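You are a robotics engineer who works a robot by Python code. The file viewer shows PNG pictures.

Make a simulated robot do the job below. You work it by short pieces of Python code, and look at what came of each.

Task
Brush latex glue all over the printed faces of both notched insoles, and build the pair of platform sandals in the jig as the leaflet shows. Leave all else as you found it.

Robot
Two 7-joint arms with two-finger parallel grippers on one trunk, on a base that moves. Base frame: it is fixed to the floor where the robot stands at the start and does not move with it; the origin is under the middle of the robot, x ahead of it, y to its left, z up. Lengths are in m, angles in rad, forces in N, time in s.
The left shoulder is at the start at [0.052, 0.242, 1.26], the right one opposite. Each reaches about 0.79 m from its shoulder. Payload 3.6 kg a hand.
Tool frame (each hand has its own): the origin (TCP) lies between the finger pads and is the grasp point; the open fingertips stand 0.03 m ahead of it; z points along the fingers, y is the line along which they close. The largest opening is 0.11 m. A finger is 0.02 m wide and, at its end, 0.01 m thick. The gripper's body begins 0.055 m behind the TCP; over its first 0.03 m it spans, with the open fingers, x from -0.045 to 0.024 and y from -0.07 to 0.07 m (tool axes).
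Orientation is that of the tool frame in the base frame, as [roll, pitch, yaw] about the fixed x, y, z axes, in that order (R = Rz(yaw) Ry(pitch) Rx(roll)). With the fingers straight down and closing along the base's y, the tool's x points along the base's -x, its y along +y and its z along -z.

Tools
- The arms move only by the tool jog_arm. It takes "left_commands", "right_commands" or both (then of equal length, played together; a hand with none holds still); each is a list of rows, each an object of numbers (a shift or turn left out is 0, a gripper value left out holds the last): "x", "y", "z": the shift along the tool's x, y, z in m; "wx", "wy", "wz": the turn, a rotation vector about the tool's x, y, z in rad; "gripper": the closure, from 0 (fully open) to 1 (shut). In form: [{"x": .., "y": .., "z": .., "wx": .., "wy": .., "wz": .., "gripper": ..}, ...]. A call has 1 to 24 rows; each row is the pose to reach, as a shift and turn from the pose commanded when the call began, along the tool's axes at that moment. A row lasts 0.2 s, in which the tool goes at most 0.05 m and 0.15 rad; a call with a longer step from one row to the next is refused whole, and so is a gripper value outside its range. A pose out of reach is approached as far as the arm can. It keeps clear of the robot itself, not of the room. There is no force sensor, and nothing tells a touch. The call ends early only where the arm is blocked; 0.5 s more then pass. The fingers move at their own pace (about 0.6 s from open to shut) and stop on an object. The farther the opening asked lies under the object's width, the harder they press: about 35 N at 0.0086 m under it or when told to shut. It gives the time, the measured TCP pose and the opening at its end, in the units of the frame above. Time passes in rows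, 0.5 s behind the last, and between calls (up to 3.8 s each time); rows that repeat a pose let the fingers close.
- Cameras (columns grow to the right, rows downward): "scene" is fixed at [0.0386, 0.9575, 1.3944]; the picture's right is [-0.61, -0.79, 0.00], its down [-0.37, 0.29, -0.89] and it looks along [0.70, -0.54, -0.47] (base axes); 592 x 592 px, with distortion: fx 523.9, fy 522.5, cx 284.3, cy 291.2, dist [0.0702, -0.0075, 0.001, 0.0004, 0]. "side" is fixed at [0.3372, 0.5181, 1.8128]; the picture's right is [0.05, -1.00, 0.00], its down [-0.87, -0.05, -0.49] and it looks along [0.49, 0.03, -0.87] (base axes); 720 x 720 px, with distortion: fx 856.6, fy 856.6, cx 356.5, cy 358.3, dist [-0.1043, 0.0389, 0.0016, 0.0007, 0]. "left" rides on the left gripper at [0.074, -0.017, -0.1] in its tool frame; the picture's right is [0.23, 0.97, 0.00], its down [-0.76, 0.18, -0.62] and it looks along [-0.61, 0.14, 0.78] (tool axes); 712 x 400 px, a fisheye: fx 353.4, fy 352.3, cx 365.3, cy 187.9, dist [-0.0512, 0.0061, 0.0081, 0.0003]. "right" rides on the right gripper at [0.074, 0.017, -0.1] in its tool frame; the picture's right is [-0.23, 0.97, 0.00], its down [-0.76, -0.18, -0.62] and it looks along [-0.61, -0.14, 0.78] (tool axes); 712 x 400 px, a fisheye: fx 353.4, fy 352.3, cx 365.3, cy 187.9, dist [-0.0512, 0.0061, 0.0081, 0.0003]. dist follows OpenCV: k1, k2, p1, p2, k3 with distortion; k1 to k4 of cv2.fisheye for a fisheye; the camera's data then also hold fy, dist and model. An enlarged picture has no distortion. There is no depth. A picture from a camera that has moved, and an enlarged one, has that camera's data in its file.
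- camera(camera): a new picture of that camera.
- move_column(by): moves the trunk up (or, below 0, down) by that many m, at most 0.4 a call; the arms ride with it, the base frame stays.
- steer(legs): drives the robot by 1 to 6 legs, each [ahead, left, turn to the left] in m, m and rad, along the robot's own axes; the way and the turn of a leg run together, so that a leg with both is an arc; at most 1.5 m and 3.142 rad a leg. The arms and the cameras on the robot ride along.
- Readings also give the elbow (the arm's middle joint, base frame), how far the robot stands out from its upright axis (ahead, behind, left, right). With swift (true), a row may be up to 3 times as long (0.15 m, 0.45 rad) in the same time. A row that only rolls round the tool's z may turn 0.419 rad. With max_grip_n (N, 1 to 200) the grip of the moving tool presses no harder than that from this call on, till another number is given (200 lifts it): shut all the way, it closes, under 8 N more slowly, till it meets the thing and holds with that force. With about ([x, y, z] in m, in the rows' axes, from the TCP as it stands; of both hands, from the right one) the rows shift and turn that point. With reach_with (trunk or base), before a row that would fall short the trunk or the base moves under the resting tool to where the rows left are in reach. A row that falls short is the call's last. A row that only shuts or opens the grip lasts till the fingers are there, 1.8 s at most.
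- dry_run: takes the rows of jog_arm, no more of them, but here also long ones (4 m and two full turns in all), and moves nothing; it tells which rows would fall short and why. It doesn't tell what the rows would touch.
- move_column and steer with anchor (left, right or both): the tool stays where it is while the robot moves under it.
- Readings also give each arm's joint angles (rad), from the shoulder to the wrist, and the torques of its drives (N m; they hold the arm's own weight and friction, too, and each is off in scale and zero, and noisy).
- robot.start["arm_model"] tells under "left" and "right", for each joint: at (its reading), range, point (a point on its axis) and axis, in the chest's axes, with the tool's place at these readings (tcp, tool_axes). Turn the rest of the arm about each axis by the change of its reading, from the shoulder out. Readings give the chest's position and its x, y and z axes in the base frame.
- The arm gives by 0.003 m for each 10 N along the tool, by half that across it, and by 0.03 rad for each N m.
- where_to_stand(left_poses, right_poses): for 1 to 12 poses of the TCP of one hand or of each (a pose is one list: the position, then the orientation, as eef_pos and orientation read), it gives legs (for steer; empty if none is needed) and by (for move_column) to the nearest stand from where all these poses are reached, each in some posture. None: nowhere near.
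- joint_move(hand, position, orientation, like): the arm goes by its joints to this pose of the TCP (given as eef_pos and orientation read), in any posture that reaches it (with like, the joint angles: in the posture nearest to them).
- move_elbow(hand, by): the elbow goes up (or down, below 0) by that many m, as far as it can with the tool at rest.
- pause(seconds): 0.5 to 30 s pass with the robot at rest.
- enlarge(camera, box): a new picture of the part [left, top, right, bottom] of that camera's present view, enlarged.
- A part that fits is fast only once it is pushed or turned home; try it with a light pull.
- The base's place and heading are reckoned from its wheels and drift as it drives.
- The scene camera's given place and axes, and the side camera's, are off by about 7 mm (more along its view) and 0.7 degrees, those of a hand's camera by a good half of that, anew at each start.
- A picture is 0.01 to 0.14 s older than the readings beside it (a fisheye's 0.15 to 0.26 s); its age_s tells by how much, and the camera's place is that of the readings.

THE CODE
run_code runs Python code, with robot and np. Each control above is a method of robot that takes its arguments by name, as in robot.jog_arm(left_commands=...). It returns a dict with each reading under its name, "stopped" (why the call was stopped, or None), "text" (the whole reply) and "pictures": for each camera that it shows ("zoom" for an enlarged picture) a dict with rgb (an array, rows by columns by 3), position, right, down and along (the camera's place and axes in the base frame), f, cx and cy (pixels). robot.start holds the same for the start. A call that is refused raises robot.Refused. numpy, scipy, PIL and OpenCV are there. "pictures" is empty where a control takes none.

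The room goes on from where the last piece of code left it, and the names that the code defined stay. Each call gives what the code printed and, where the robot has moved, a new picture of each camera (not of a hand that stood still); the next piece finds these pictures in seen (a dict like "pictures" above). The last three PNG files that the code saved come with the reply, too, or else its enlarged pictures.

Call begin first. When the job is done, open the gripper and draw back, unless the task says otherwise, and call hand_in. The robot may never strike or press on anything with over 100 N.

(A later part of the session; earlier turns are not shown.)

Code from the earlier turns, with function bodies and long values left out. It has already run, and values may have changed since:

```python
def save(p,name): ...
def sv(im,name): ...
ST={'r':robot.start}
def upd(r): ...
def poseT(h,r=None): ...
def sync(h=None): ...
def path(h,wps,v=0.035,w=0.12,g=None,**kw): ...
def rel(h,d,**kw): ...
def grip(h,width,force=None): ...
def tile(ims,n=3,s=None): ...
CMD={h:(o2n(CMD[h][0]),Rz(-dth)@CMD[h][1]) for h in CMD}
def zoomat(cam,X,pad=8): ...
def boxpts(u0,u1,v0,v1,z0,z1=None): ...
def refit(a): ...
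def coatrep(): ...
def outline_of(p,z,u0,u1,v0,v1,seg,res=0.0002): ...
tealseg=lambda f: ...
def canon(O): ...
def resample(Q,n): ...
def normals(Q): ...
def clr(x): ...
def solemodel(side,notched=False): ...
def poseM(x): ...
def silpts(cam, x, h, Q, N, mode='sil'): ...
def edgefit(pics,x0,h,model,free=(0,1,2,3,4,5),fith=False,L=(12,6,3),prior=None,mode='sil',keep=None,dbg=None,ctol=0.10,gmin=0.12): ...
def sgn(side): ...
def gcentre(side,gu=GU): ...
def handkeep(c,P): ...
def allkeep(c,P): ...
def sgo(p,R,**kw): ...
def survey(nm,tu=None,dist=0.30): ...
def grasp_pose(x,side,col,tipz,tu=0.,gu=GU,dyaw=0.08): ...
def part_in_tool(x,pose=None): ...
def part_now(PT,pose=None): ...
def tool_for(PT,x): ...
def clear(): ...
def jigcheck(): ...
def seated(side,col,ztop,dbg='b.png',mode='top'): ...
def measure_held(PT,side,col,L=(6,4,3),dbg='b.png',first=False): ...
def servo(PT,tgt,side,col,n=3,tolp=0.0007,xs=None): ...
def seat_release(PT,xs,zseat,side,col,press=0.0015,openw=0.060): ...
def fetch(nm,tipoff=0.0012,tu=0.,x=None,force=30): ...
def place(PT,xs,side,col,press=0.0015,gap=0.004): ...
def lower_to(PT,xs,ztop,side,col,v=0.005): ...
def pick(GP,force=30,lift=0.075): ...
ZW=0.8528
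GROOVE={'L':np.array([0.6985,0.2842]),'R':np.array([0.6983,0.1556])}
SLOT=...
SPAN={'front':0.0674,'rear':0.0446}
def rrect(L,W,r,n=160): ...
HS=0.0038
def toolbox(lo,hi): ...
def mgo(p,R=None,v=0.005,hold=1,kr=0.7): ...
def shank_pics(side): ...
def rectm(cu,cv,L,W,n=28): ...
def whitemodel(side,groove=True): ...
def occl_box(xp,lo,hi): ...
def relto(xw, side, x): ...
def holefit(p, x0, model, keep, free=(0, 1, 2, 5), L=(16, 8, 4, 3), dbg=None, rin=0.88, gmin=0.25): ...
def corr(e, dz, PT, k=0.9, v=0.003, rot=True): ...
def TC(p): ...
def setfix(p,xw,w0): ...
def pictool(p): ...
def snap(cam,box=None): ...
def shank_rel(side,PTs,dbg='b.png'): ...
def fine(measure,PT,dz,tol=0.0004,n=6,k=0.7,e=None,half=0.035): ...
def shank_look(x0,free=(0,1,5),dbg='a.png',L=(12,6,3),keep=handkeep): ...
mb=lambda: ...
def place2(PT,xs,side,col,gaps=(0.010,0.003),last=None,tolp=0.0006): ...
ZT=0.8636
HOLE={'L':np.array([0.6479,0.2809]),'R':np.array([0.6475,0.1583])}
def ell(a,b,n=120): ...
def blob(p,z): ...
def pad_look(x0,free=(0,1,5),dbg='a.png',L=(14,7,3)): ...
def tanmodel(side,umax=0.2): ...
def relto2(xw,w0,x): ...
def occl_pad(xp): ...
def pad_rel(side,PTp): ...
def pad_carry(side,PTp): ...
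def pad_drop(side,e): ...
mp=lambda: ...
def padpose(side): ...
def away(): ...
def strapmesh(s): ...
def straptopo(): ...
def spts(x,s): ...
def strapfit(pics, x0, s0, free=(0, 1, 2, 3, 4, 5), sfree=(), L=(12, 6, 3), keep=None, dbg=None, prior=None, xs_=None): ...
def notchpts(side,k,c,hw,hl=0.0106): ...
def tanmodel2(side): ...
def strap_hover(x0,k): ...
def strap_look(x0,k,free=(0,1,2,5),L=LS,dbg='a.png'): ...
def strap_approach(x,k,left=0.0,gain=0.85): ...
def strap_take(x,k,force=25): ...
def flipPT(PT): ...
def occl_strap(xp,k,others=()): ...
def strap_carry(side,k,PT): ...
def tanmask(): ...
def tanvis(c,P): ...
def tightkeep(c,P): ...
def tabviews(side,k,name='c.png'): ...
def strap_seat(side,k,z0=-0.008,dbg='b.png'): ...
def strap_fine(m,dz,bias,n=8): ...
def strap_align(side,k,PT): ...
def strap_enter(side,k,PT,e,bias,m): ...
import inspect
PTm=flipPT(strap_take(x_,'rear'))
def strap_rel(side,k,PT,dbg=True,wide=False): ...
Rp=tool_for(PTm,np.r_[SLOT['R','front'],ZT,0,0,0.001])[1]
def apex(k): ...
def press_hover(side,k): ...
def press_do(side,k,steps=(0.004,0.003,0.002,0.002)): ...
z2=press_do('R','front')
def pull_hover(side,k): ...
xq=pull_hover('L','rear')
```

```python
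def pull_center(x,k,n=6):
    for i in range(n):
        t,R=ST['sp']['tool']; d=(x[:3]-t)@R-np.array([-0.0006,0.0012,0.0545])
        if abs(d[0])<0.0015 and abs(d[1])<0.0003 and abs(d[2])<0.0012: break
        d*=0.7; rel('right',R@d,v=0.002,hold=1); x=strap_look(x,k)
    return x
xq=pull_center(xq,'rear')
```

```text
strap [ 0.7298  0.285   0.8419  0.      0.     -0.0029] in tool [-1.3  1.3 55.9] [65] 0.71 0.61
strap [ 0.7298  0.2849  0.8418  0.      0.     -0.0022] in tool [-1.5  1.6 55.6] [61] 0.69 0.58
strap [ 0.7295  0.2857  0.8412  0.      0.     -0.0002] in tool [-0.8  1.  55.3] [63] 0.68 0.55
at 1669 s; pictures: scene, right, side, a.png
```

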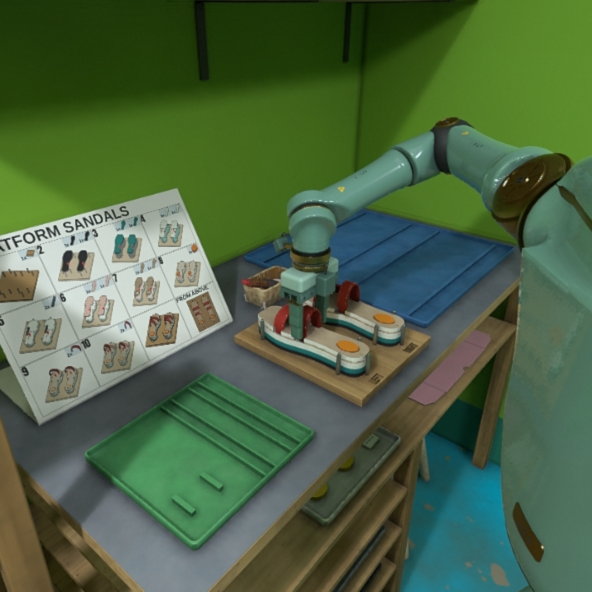

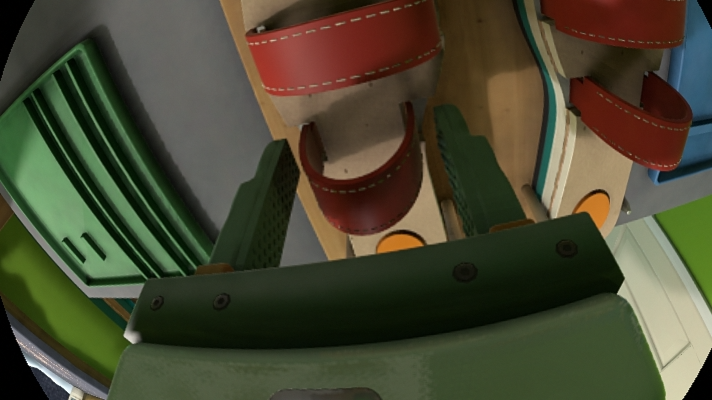

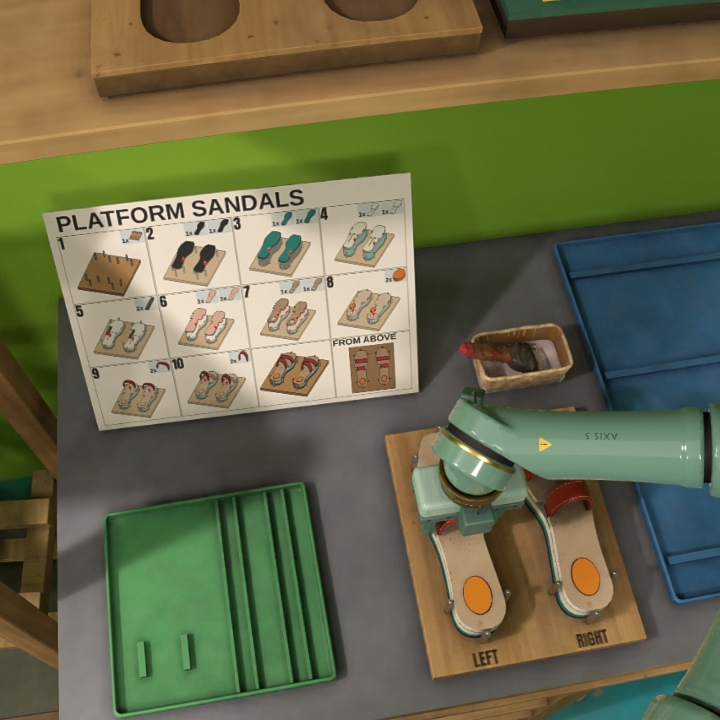

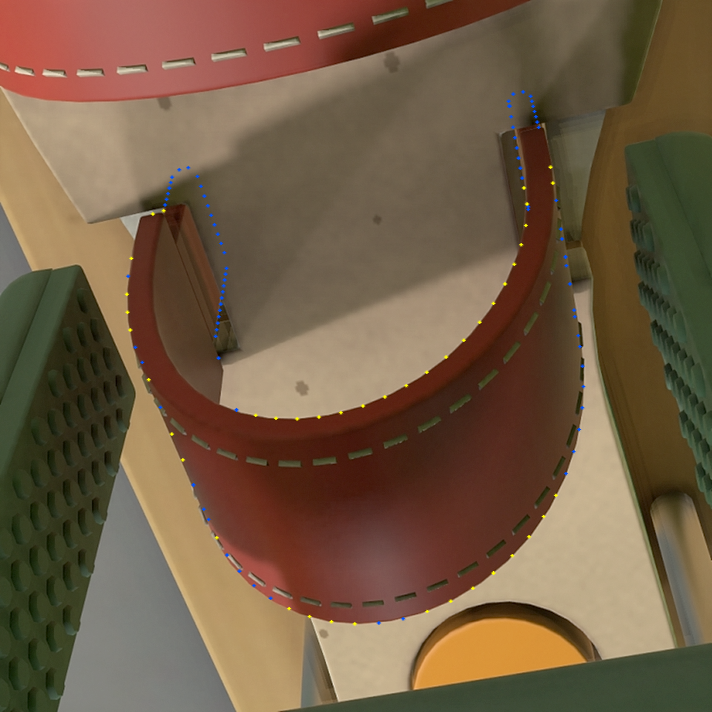

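```python
def three(side):
    v=SLOT[side,'rear'][1]
    B=[boxpts(0.80,0.86,v+0.0,v+0.05,0.845),boxpts(0.70,0.76,v+0.0,v+0.05,0.850),boxpts(0.60,0.66,v-0.01,v+0.04,0.845)]
    return [zoomat('scene',b) for b in B]
def diffs(A,B,name):
    out=[b['rgb'] for b in B]+[np.clip(128+3*(b['rgb'].astype(int)-a['rgb'].astype(int)),0,255).astype(np.uint8) for a,b in zip(A,B)]
    sv(tile(out,3,0.9),name)
A0=three('L')
grip('right',0.0,force=15); upd(robot.pause(seconds=0.6)); print(ST['r']['right_gripper_width'])
z0=poseT('right')[0][2]; t0=np.array(ST['r']['right_joint torques'])
A1=three('L'); diffs(A0,A1,'a.png')
for i in range(3):
    rel('right',[0,0,0.001],v=0.0008,hold=1); upd(robot.pause(seconds=0.5))
    dz=poseT('right')[0][2]-z0; print(i,round(dz*1000,2),(np.array(ST['r']['right_joint torques'])-t0).round(1))
    if dz>0.0009: break
A2=three('L'); diffs(A1,A2,'b.png')
```

```text
0.0475
0 0.2 [ 0.   0.3  0.2  0.5  0.3  0.3 -0. ]
1 2.2 [-0.4  0.9 -0.3  0.4  0.5  0.7 -0.1]
at 1673 s; pictures: scene, right, side, a.png, b.png
```

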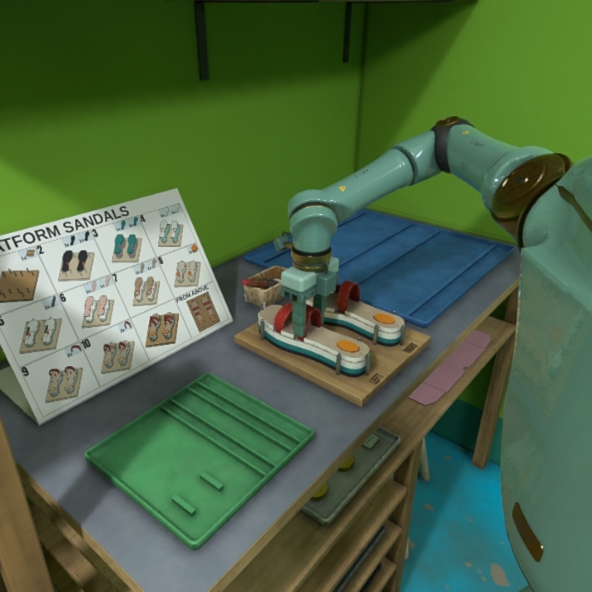

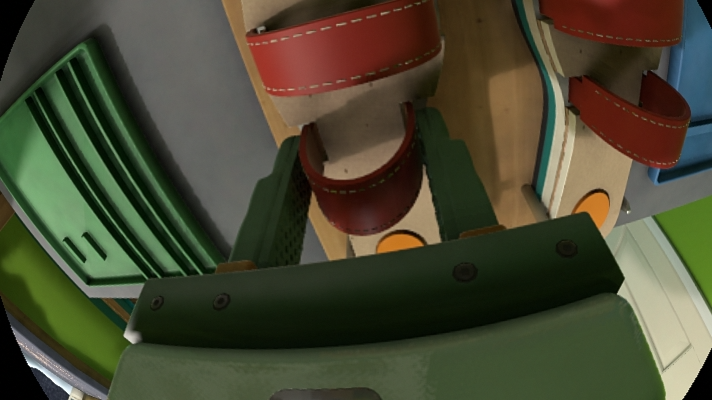

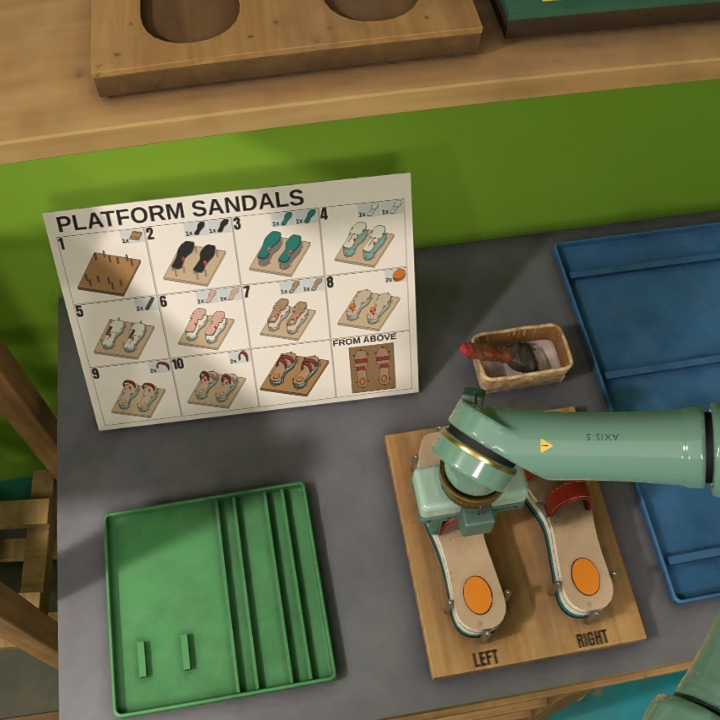

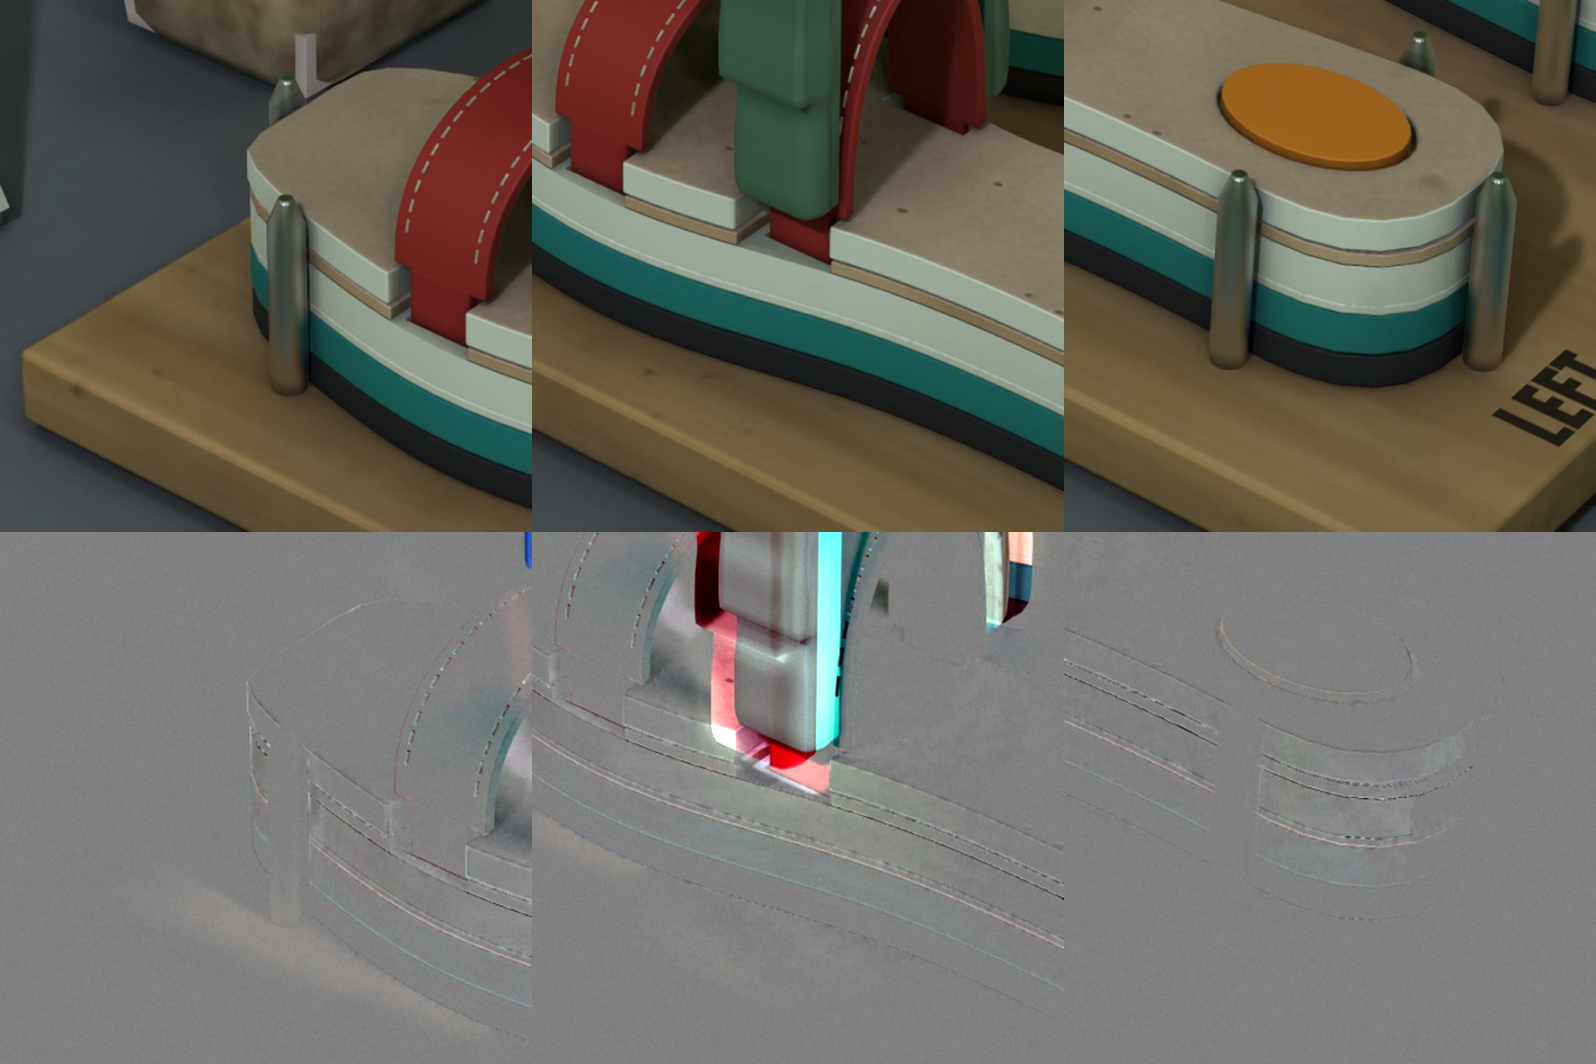

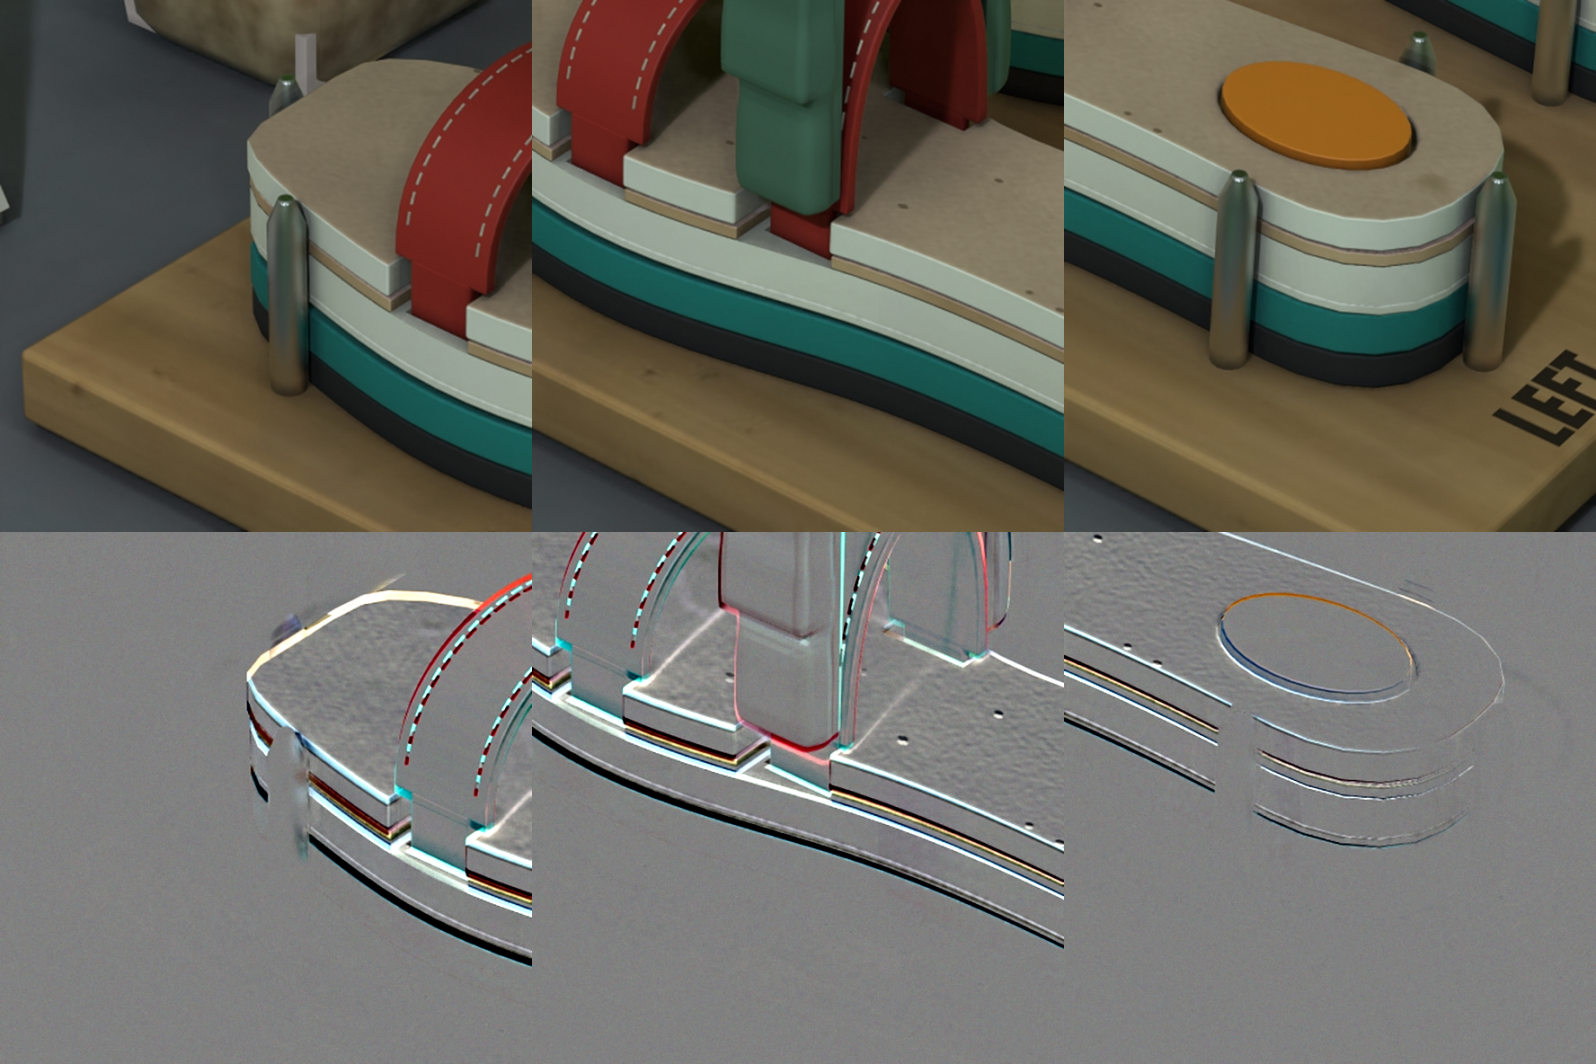

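```python
rel('right',[0,0,-0.002],v=0.0008,hold=1); upd(robot.pause(seconds=0.5)); print((poseT('right')[0][2]-z0)*1000)
rel('right',[0,0,-0.001],v=0.0008,hold=1); upd(robot.pause(seconds=0.5)); print((poseT('right')[0][2]-z0)*1000)
grip('right',SPAN['rear']+0.018); upd(robot.pause(seconds=0.6))
A3=three('L'); diffs(A0,A3,'a.png')
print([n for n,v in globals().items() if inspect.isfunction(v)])
```

```text
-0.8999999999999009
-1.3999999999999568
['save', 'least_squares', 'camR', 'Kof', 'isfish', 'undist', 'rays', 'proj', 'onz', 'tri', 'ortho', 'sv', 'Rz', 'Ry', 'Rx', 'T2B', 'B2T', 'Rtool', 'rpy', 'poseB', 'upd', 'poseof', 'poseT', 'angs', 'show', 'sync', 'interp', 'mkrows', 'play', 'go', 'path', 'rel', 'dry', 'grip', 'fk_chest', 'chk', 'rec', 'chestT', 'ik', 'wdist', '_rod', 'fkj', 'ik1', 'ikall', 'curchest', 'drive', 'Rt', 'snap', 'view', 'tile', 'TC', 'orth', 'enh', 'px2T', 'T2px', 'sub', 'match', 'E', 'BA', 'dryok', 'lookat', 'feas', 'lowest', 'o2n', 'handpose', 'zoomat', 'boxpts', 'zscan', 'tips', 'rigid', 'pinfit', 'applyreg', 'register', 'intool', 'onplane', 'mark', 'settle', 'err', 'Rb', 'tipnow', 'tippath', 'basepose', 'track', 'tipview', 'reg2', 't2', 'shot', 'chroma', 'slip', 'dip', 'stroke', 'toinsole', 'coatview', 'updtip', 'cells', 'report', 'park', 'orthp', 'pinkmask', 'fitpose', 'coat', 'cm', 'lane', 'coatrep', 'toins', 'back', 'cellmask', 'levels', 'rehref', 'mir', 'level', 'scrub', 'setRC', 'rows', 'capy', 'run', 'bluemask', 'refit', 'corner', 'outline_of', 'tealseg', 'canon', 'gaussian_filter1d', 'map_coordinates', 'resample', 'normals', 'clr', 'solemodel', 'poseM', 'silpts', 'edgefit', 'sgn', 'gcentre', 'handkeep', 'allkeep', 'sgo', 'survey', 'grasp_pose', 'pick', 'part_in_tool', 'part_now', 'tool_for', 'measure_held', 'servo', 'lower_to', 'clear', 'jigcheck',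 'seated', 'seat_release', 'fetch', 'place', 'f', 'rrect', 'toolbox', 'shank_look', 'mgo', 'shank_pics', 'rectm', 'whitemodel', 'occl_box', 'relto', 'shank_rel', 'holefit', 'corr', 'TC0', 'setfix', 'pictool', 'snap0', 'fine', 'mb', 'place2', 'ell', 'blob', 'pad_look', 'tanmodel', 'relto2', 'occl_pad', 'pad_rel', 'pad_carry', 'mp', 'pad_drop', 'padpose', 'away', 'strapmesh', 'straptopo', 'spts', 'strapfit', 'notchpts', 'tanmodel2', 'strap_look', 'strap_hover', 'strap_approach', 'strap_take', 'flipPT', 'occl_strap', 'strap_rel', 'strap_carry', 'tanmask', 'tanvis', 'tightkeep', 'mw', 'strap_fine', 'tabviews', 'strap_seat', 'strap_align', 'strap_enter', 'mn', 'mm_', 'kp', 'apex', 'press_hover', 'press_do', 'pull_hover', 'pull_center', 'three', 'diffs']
at 1677 s; pictures: scene, right, side, a.png
```

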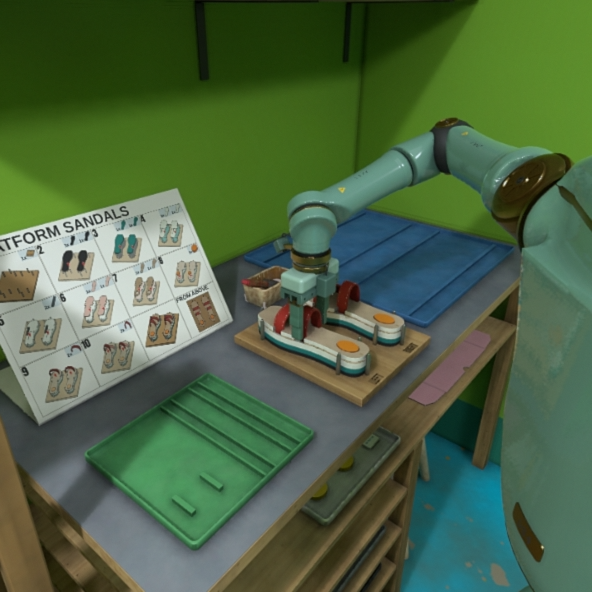

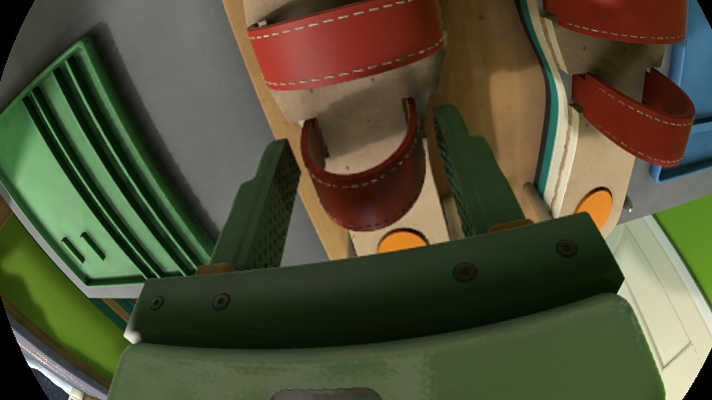

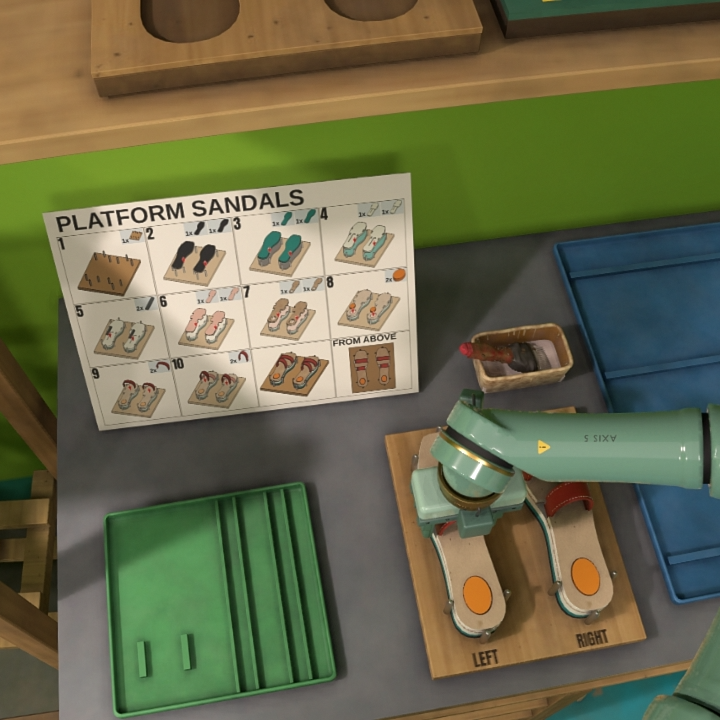

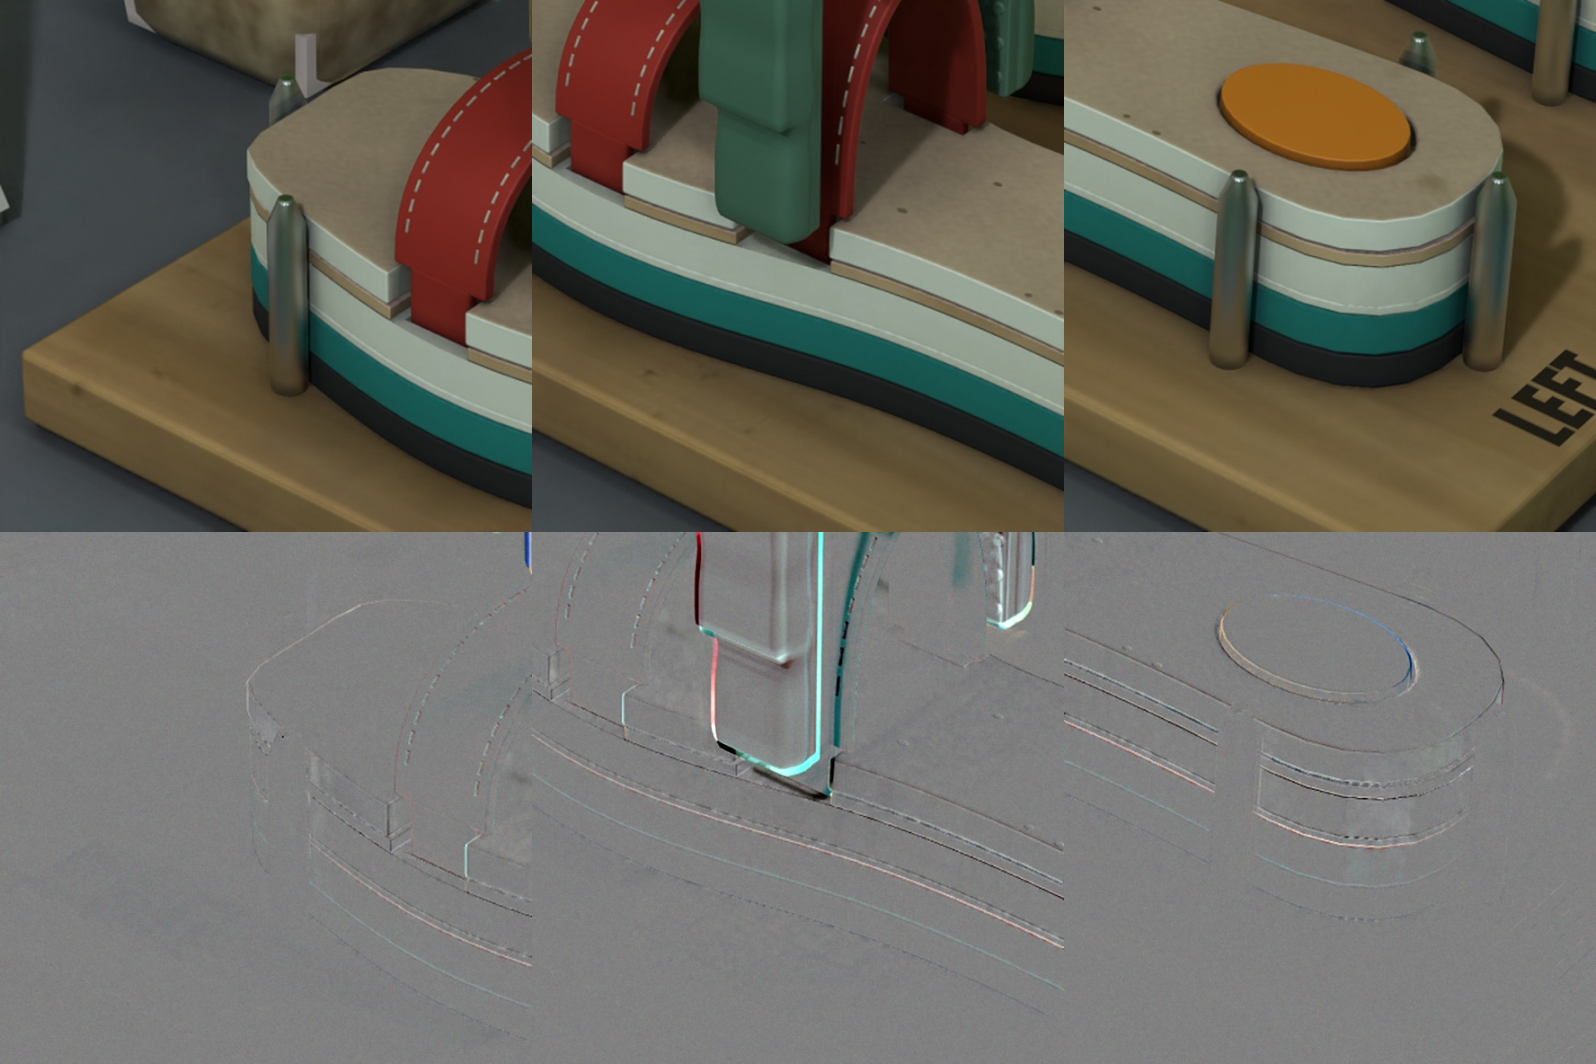

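```python
rel('right',[0,0,0.025],v=0.005); rel('right',[0,0,0.06],v=0.015); away()
for fn in (seat_release,place2,shank_look,shank_rel,pad_drop,padpose): print(fn.__code__.co_filename)
```

```text
code84
code128
code117
code114
code143
code149
at 1682 s; pictures: scene, right, side
```

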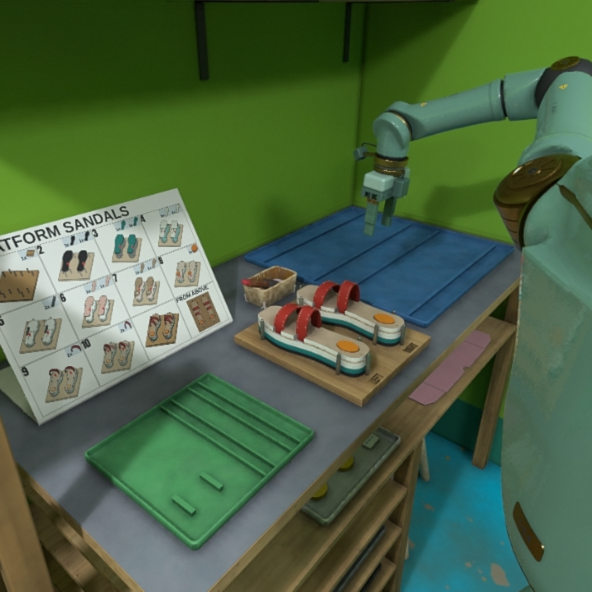

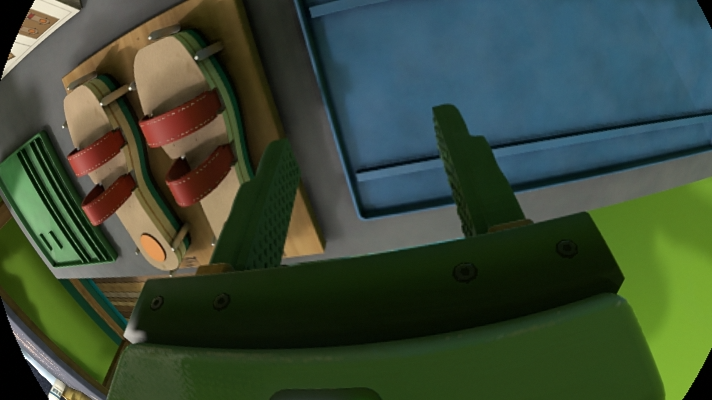

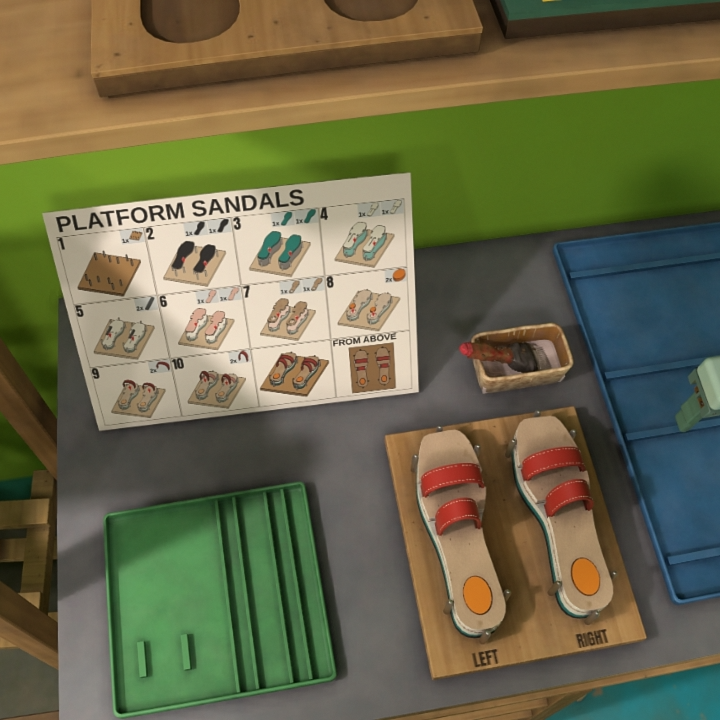

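```python
def en(cam,b): return robot.enlarge(camera=cam,box=b)['pictures']['zoom']['rgb']
a=[en('side',b) for b in ([75,285,175,385],[155,275,255,375],[240,268,340,368],[320,258,420,358])]
sv(tile(a,2),'a.png')
b=[en('side',b) for b in ([85,345,185,445],[165,335,265,435],[243,325,343,425],[325,315,425,415])]
sv(tile(b,2),'b.png')
c=[en('side',b) for b in ([58,220,158,320],[142,210,242,310],[228,200,328,300],[315,192,415,292])]
sv(tile(c,2),'c.png')
```

```text
at 1682 s; pictures: a.png, b.png, c.png
```

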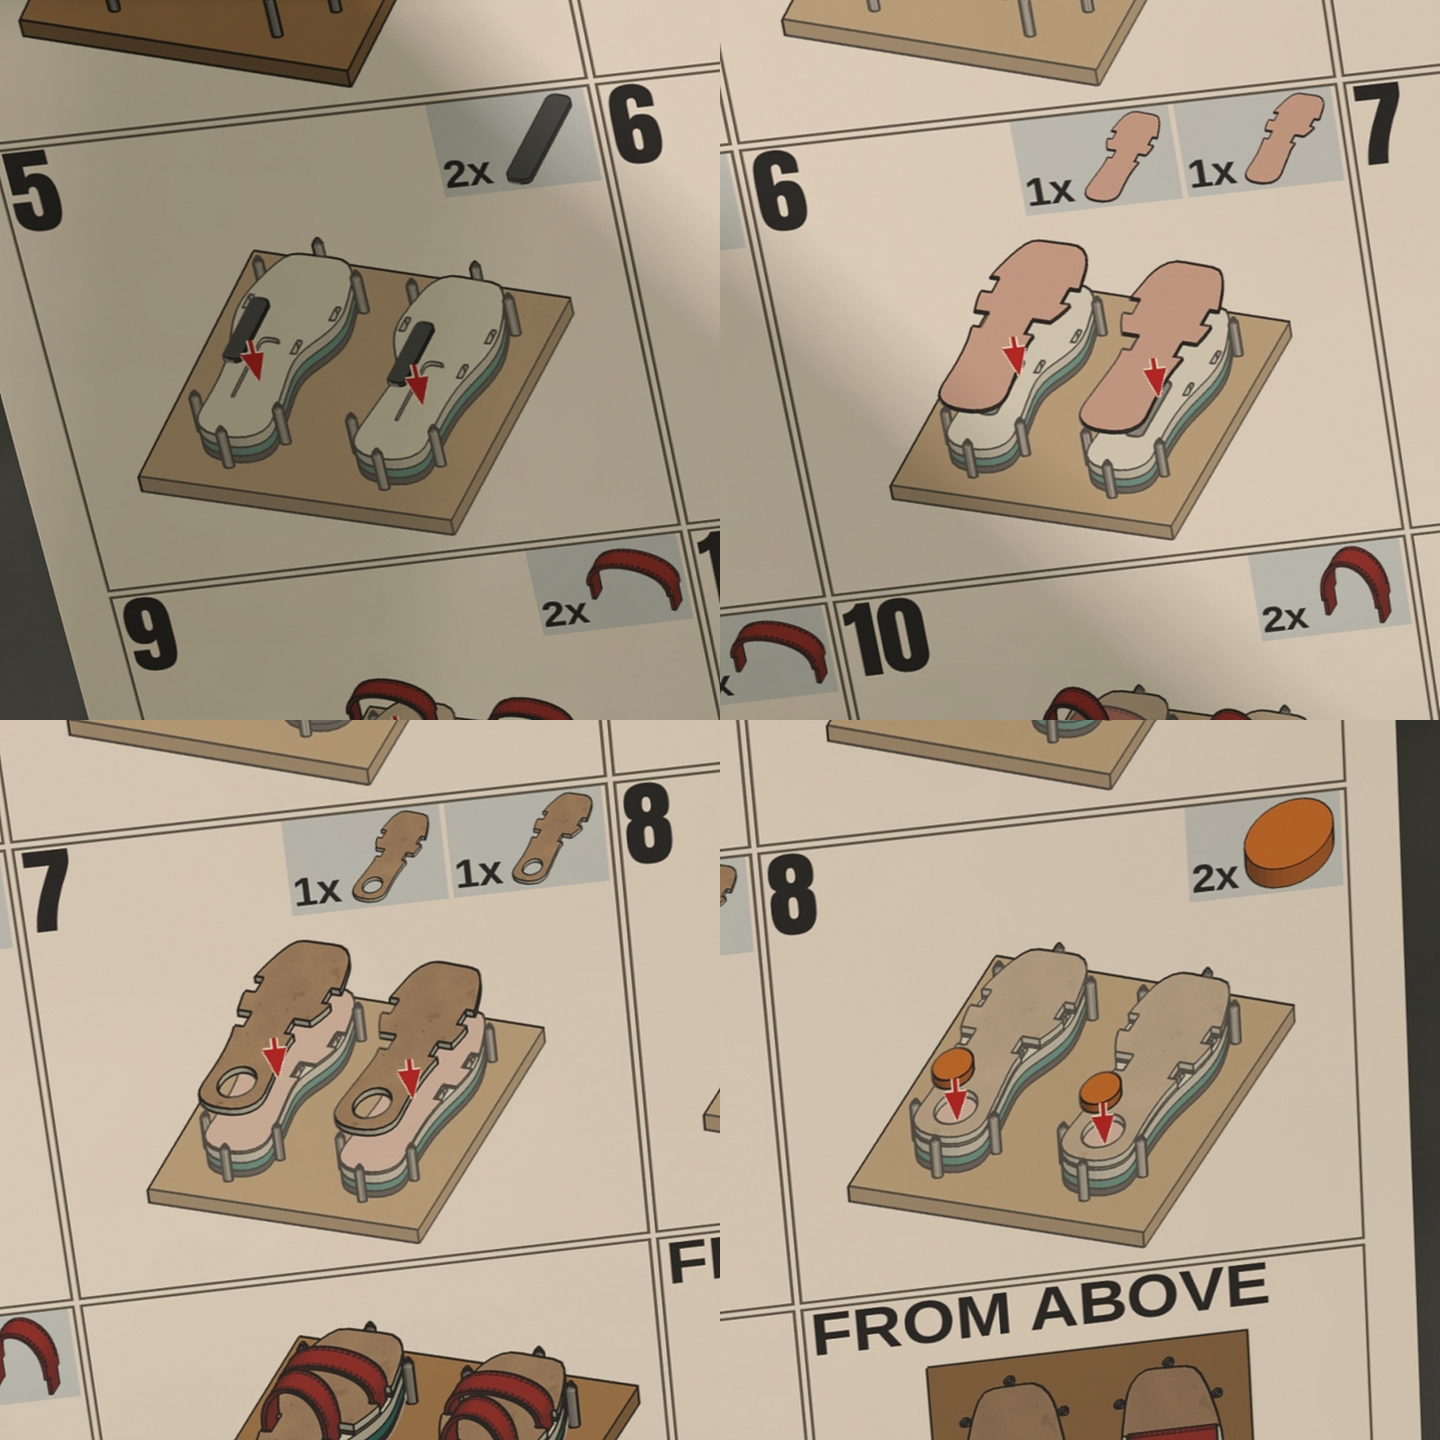

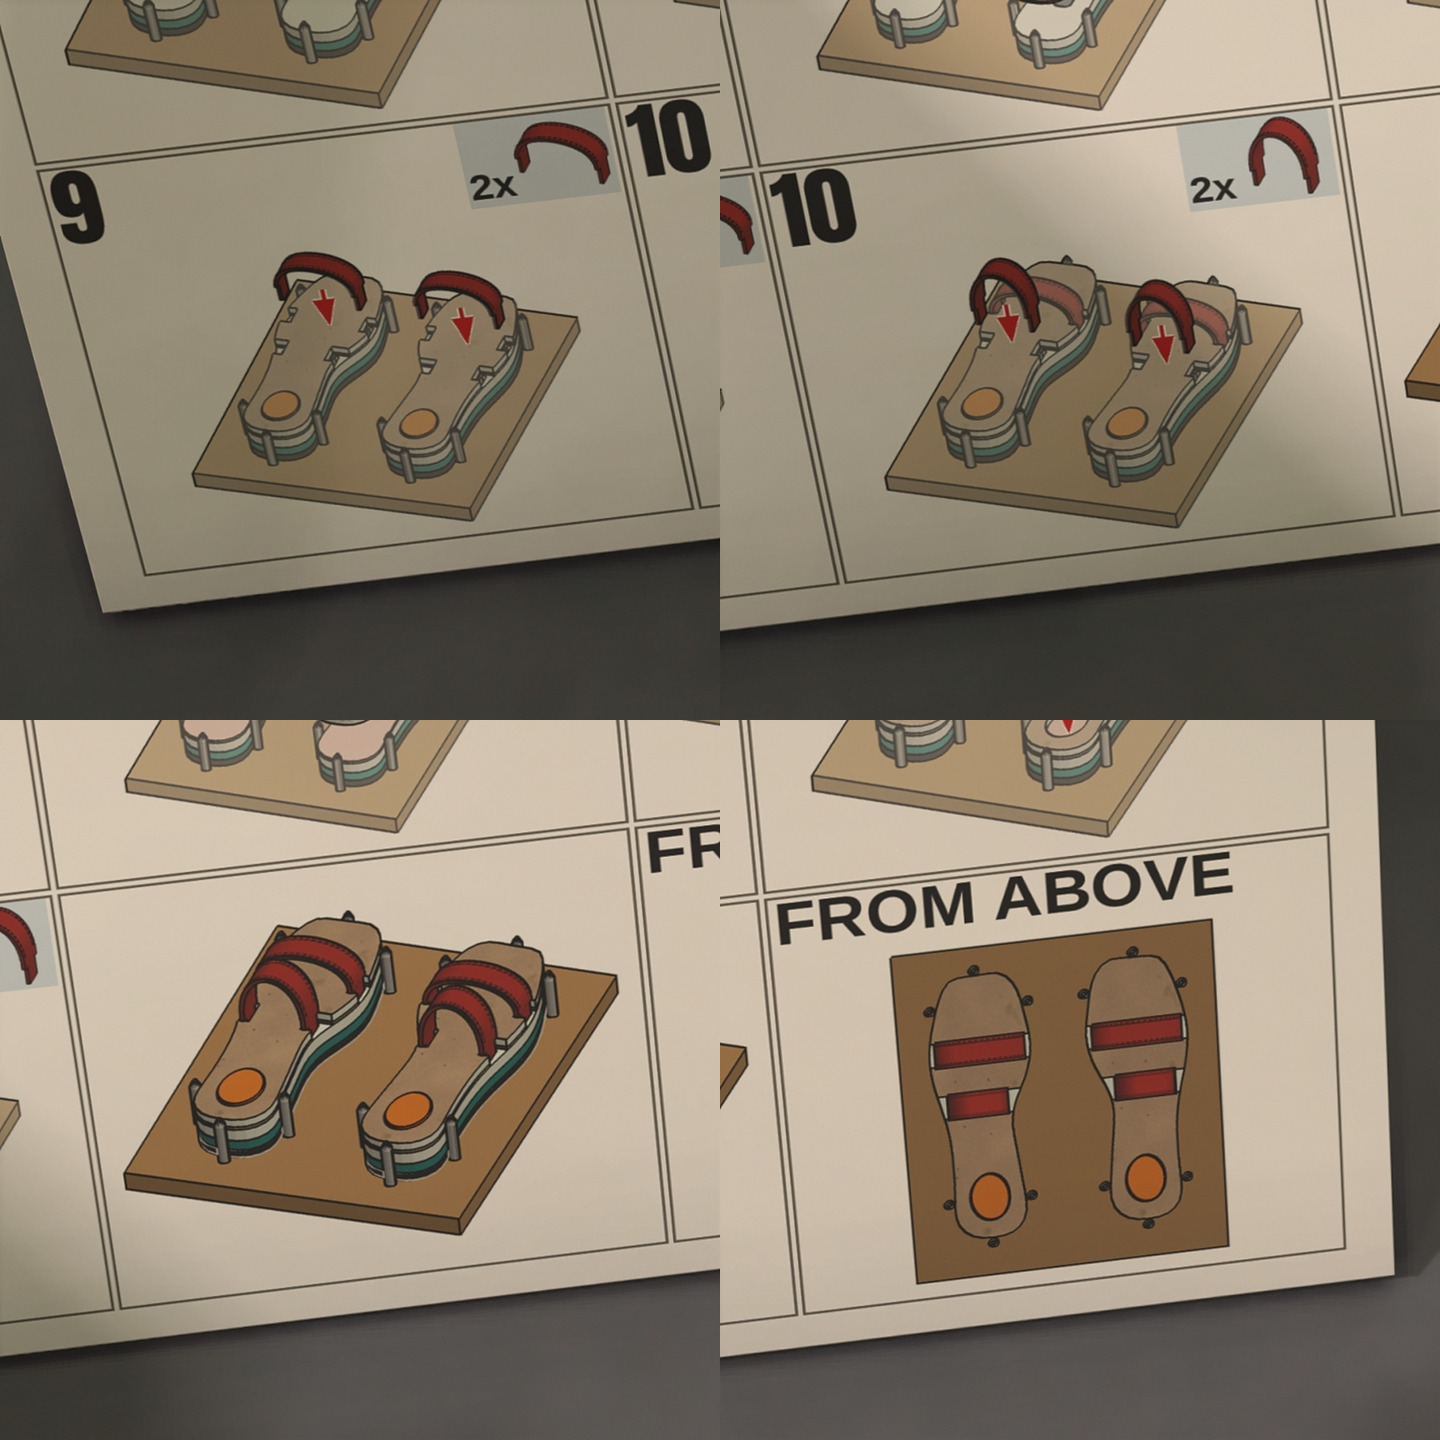

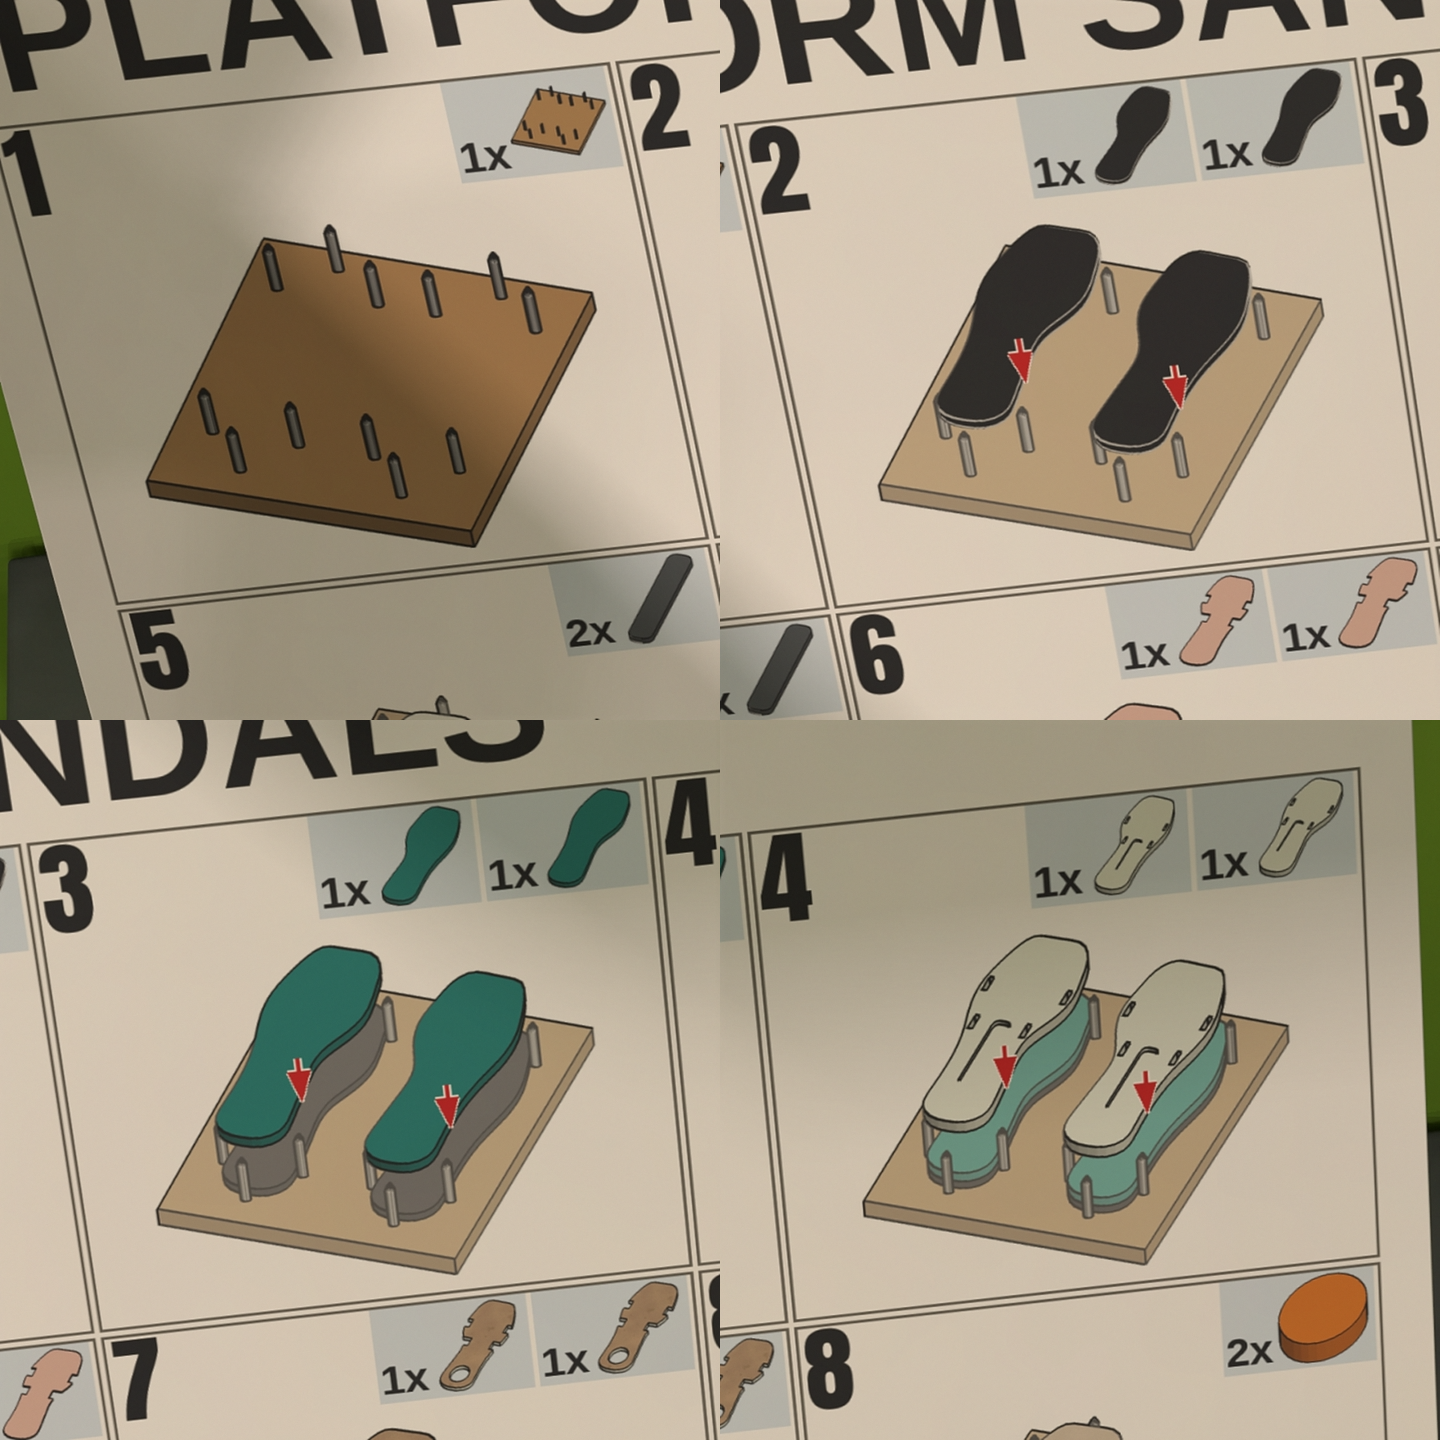

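```python
print(GROOVE,HOLE,HS)
grip('right',0.0,force=15)
def press_at(u,v,ztop,over=0.011,R=None):
    R=Rp if R is None else R
    sync('right'); p0=CMD['right'][0]
    path('right',[([p0[0],p0[1],0.985],None),([u,v,0.985],R),([u,v,ztop+0.030+0.012],R,0.012)]); upd(robot.pause(seconds=0.5))
    mgo(np.array([u,v,ztop+0.030+0.004]),R,v=0.003)
    t0=np.array(ST['r']['right_joint torques']); gap=poseT('right')[0][2]-0.030-ztop
    rel('right',[0,0,-gap],v=0.0015)
    for s in (over*0.5,over*0.5):
        rel('right',[0,0,-s],v=0.001,hold=2); dt=np.array(ST['r']['right_joint torques'])-t0
        print('tip',round((poseT('right')[0][2]-0.030-ztop)*1000,1),'dtau',dt.round(1))
        if np.abs(dt).max()>13: break
    upd(robot.pause(seconds=1.0))
    rel('right',[0,0,over+0.006],v=0.003); rel('right',[0,0,0.06],v=0.02)
B0=three('L'); padpose('L')
press_at(GROOVE['L'][0]-0.003,GROOVE['L'][1],ZT)
press_at(HOLE['L'][0],HOLE['L'][1],ZT+0.0015)
sync('right'); p0=CMD['right'][0]; path('right',[([p0[0],p0[1],0.99],None)]); away()
B1=three('L'); diffs(B0,B1,'c.png'); padpose('L')
```

```text
{'L': array([0.6985, 0.2842]), 'R': array([0.6983, 0.1556])} {'L': array([0.6479, 0.2809]), 'R': array([0.6475, 0.1583])} 0.0038
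pad L [-0.1  1.1  1.5  0.   0.  -4.1] [120, 120] 1.0
mgo err [ 1.  -0.5  1.9  2.6 -0.9  2. ]
tip -1.5 dtau [-1.5 -1.  -1.7 -0.   0.  -0.1  0. ]
tip -1.6 dtau [-5.4 -3.3 -5.6  0.2  0.3  0.   0. ]
mgo err [ 2.2  1.5  2.6 -1.4  2.1  1. ]
tip -1.8 dtau [-2.2 -1.3 -2.6 -0.1  0.  -0.4  0. ]
tip -1.8 dtau [-5.1 -4.4 -6.   0.7  0.7 -0.4 -0. ]
pad L [-0.3  1.3  1.5  0.   0.  -1.8] [120, 120] 1.0
at 1714 s; pictures: scene, right, side, c.png, a.png
```

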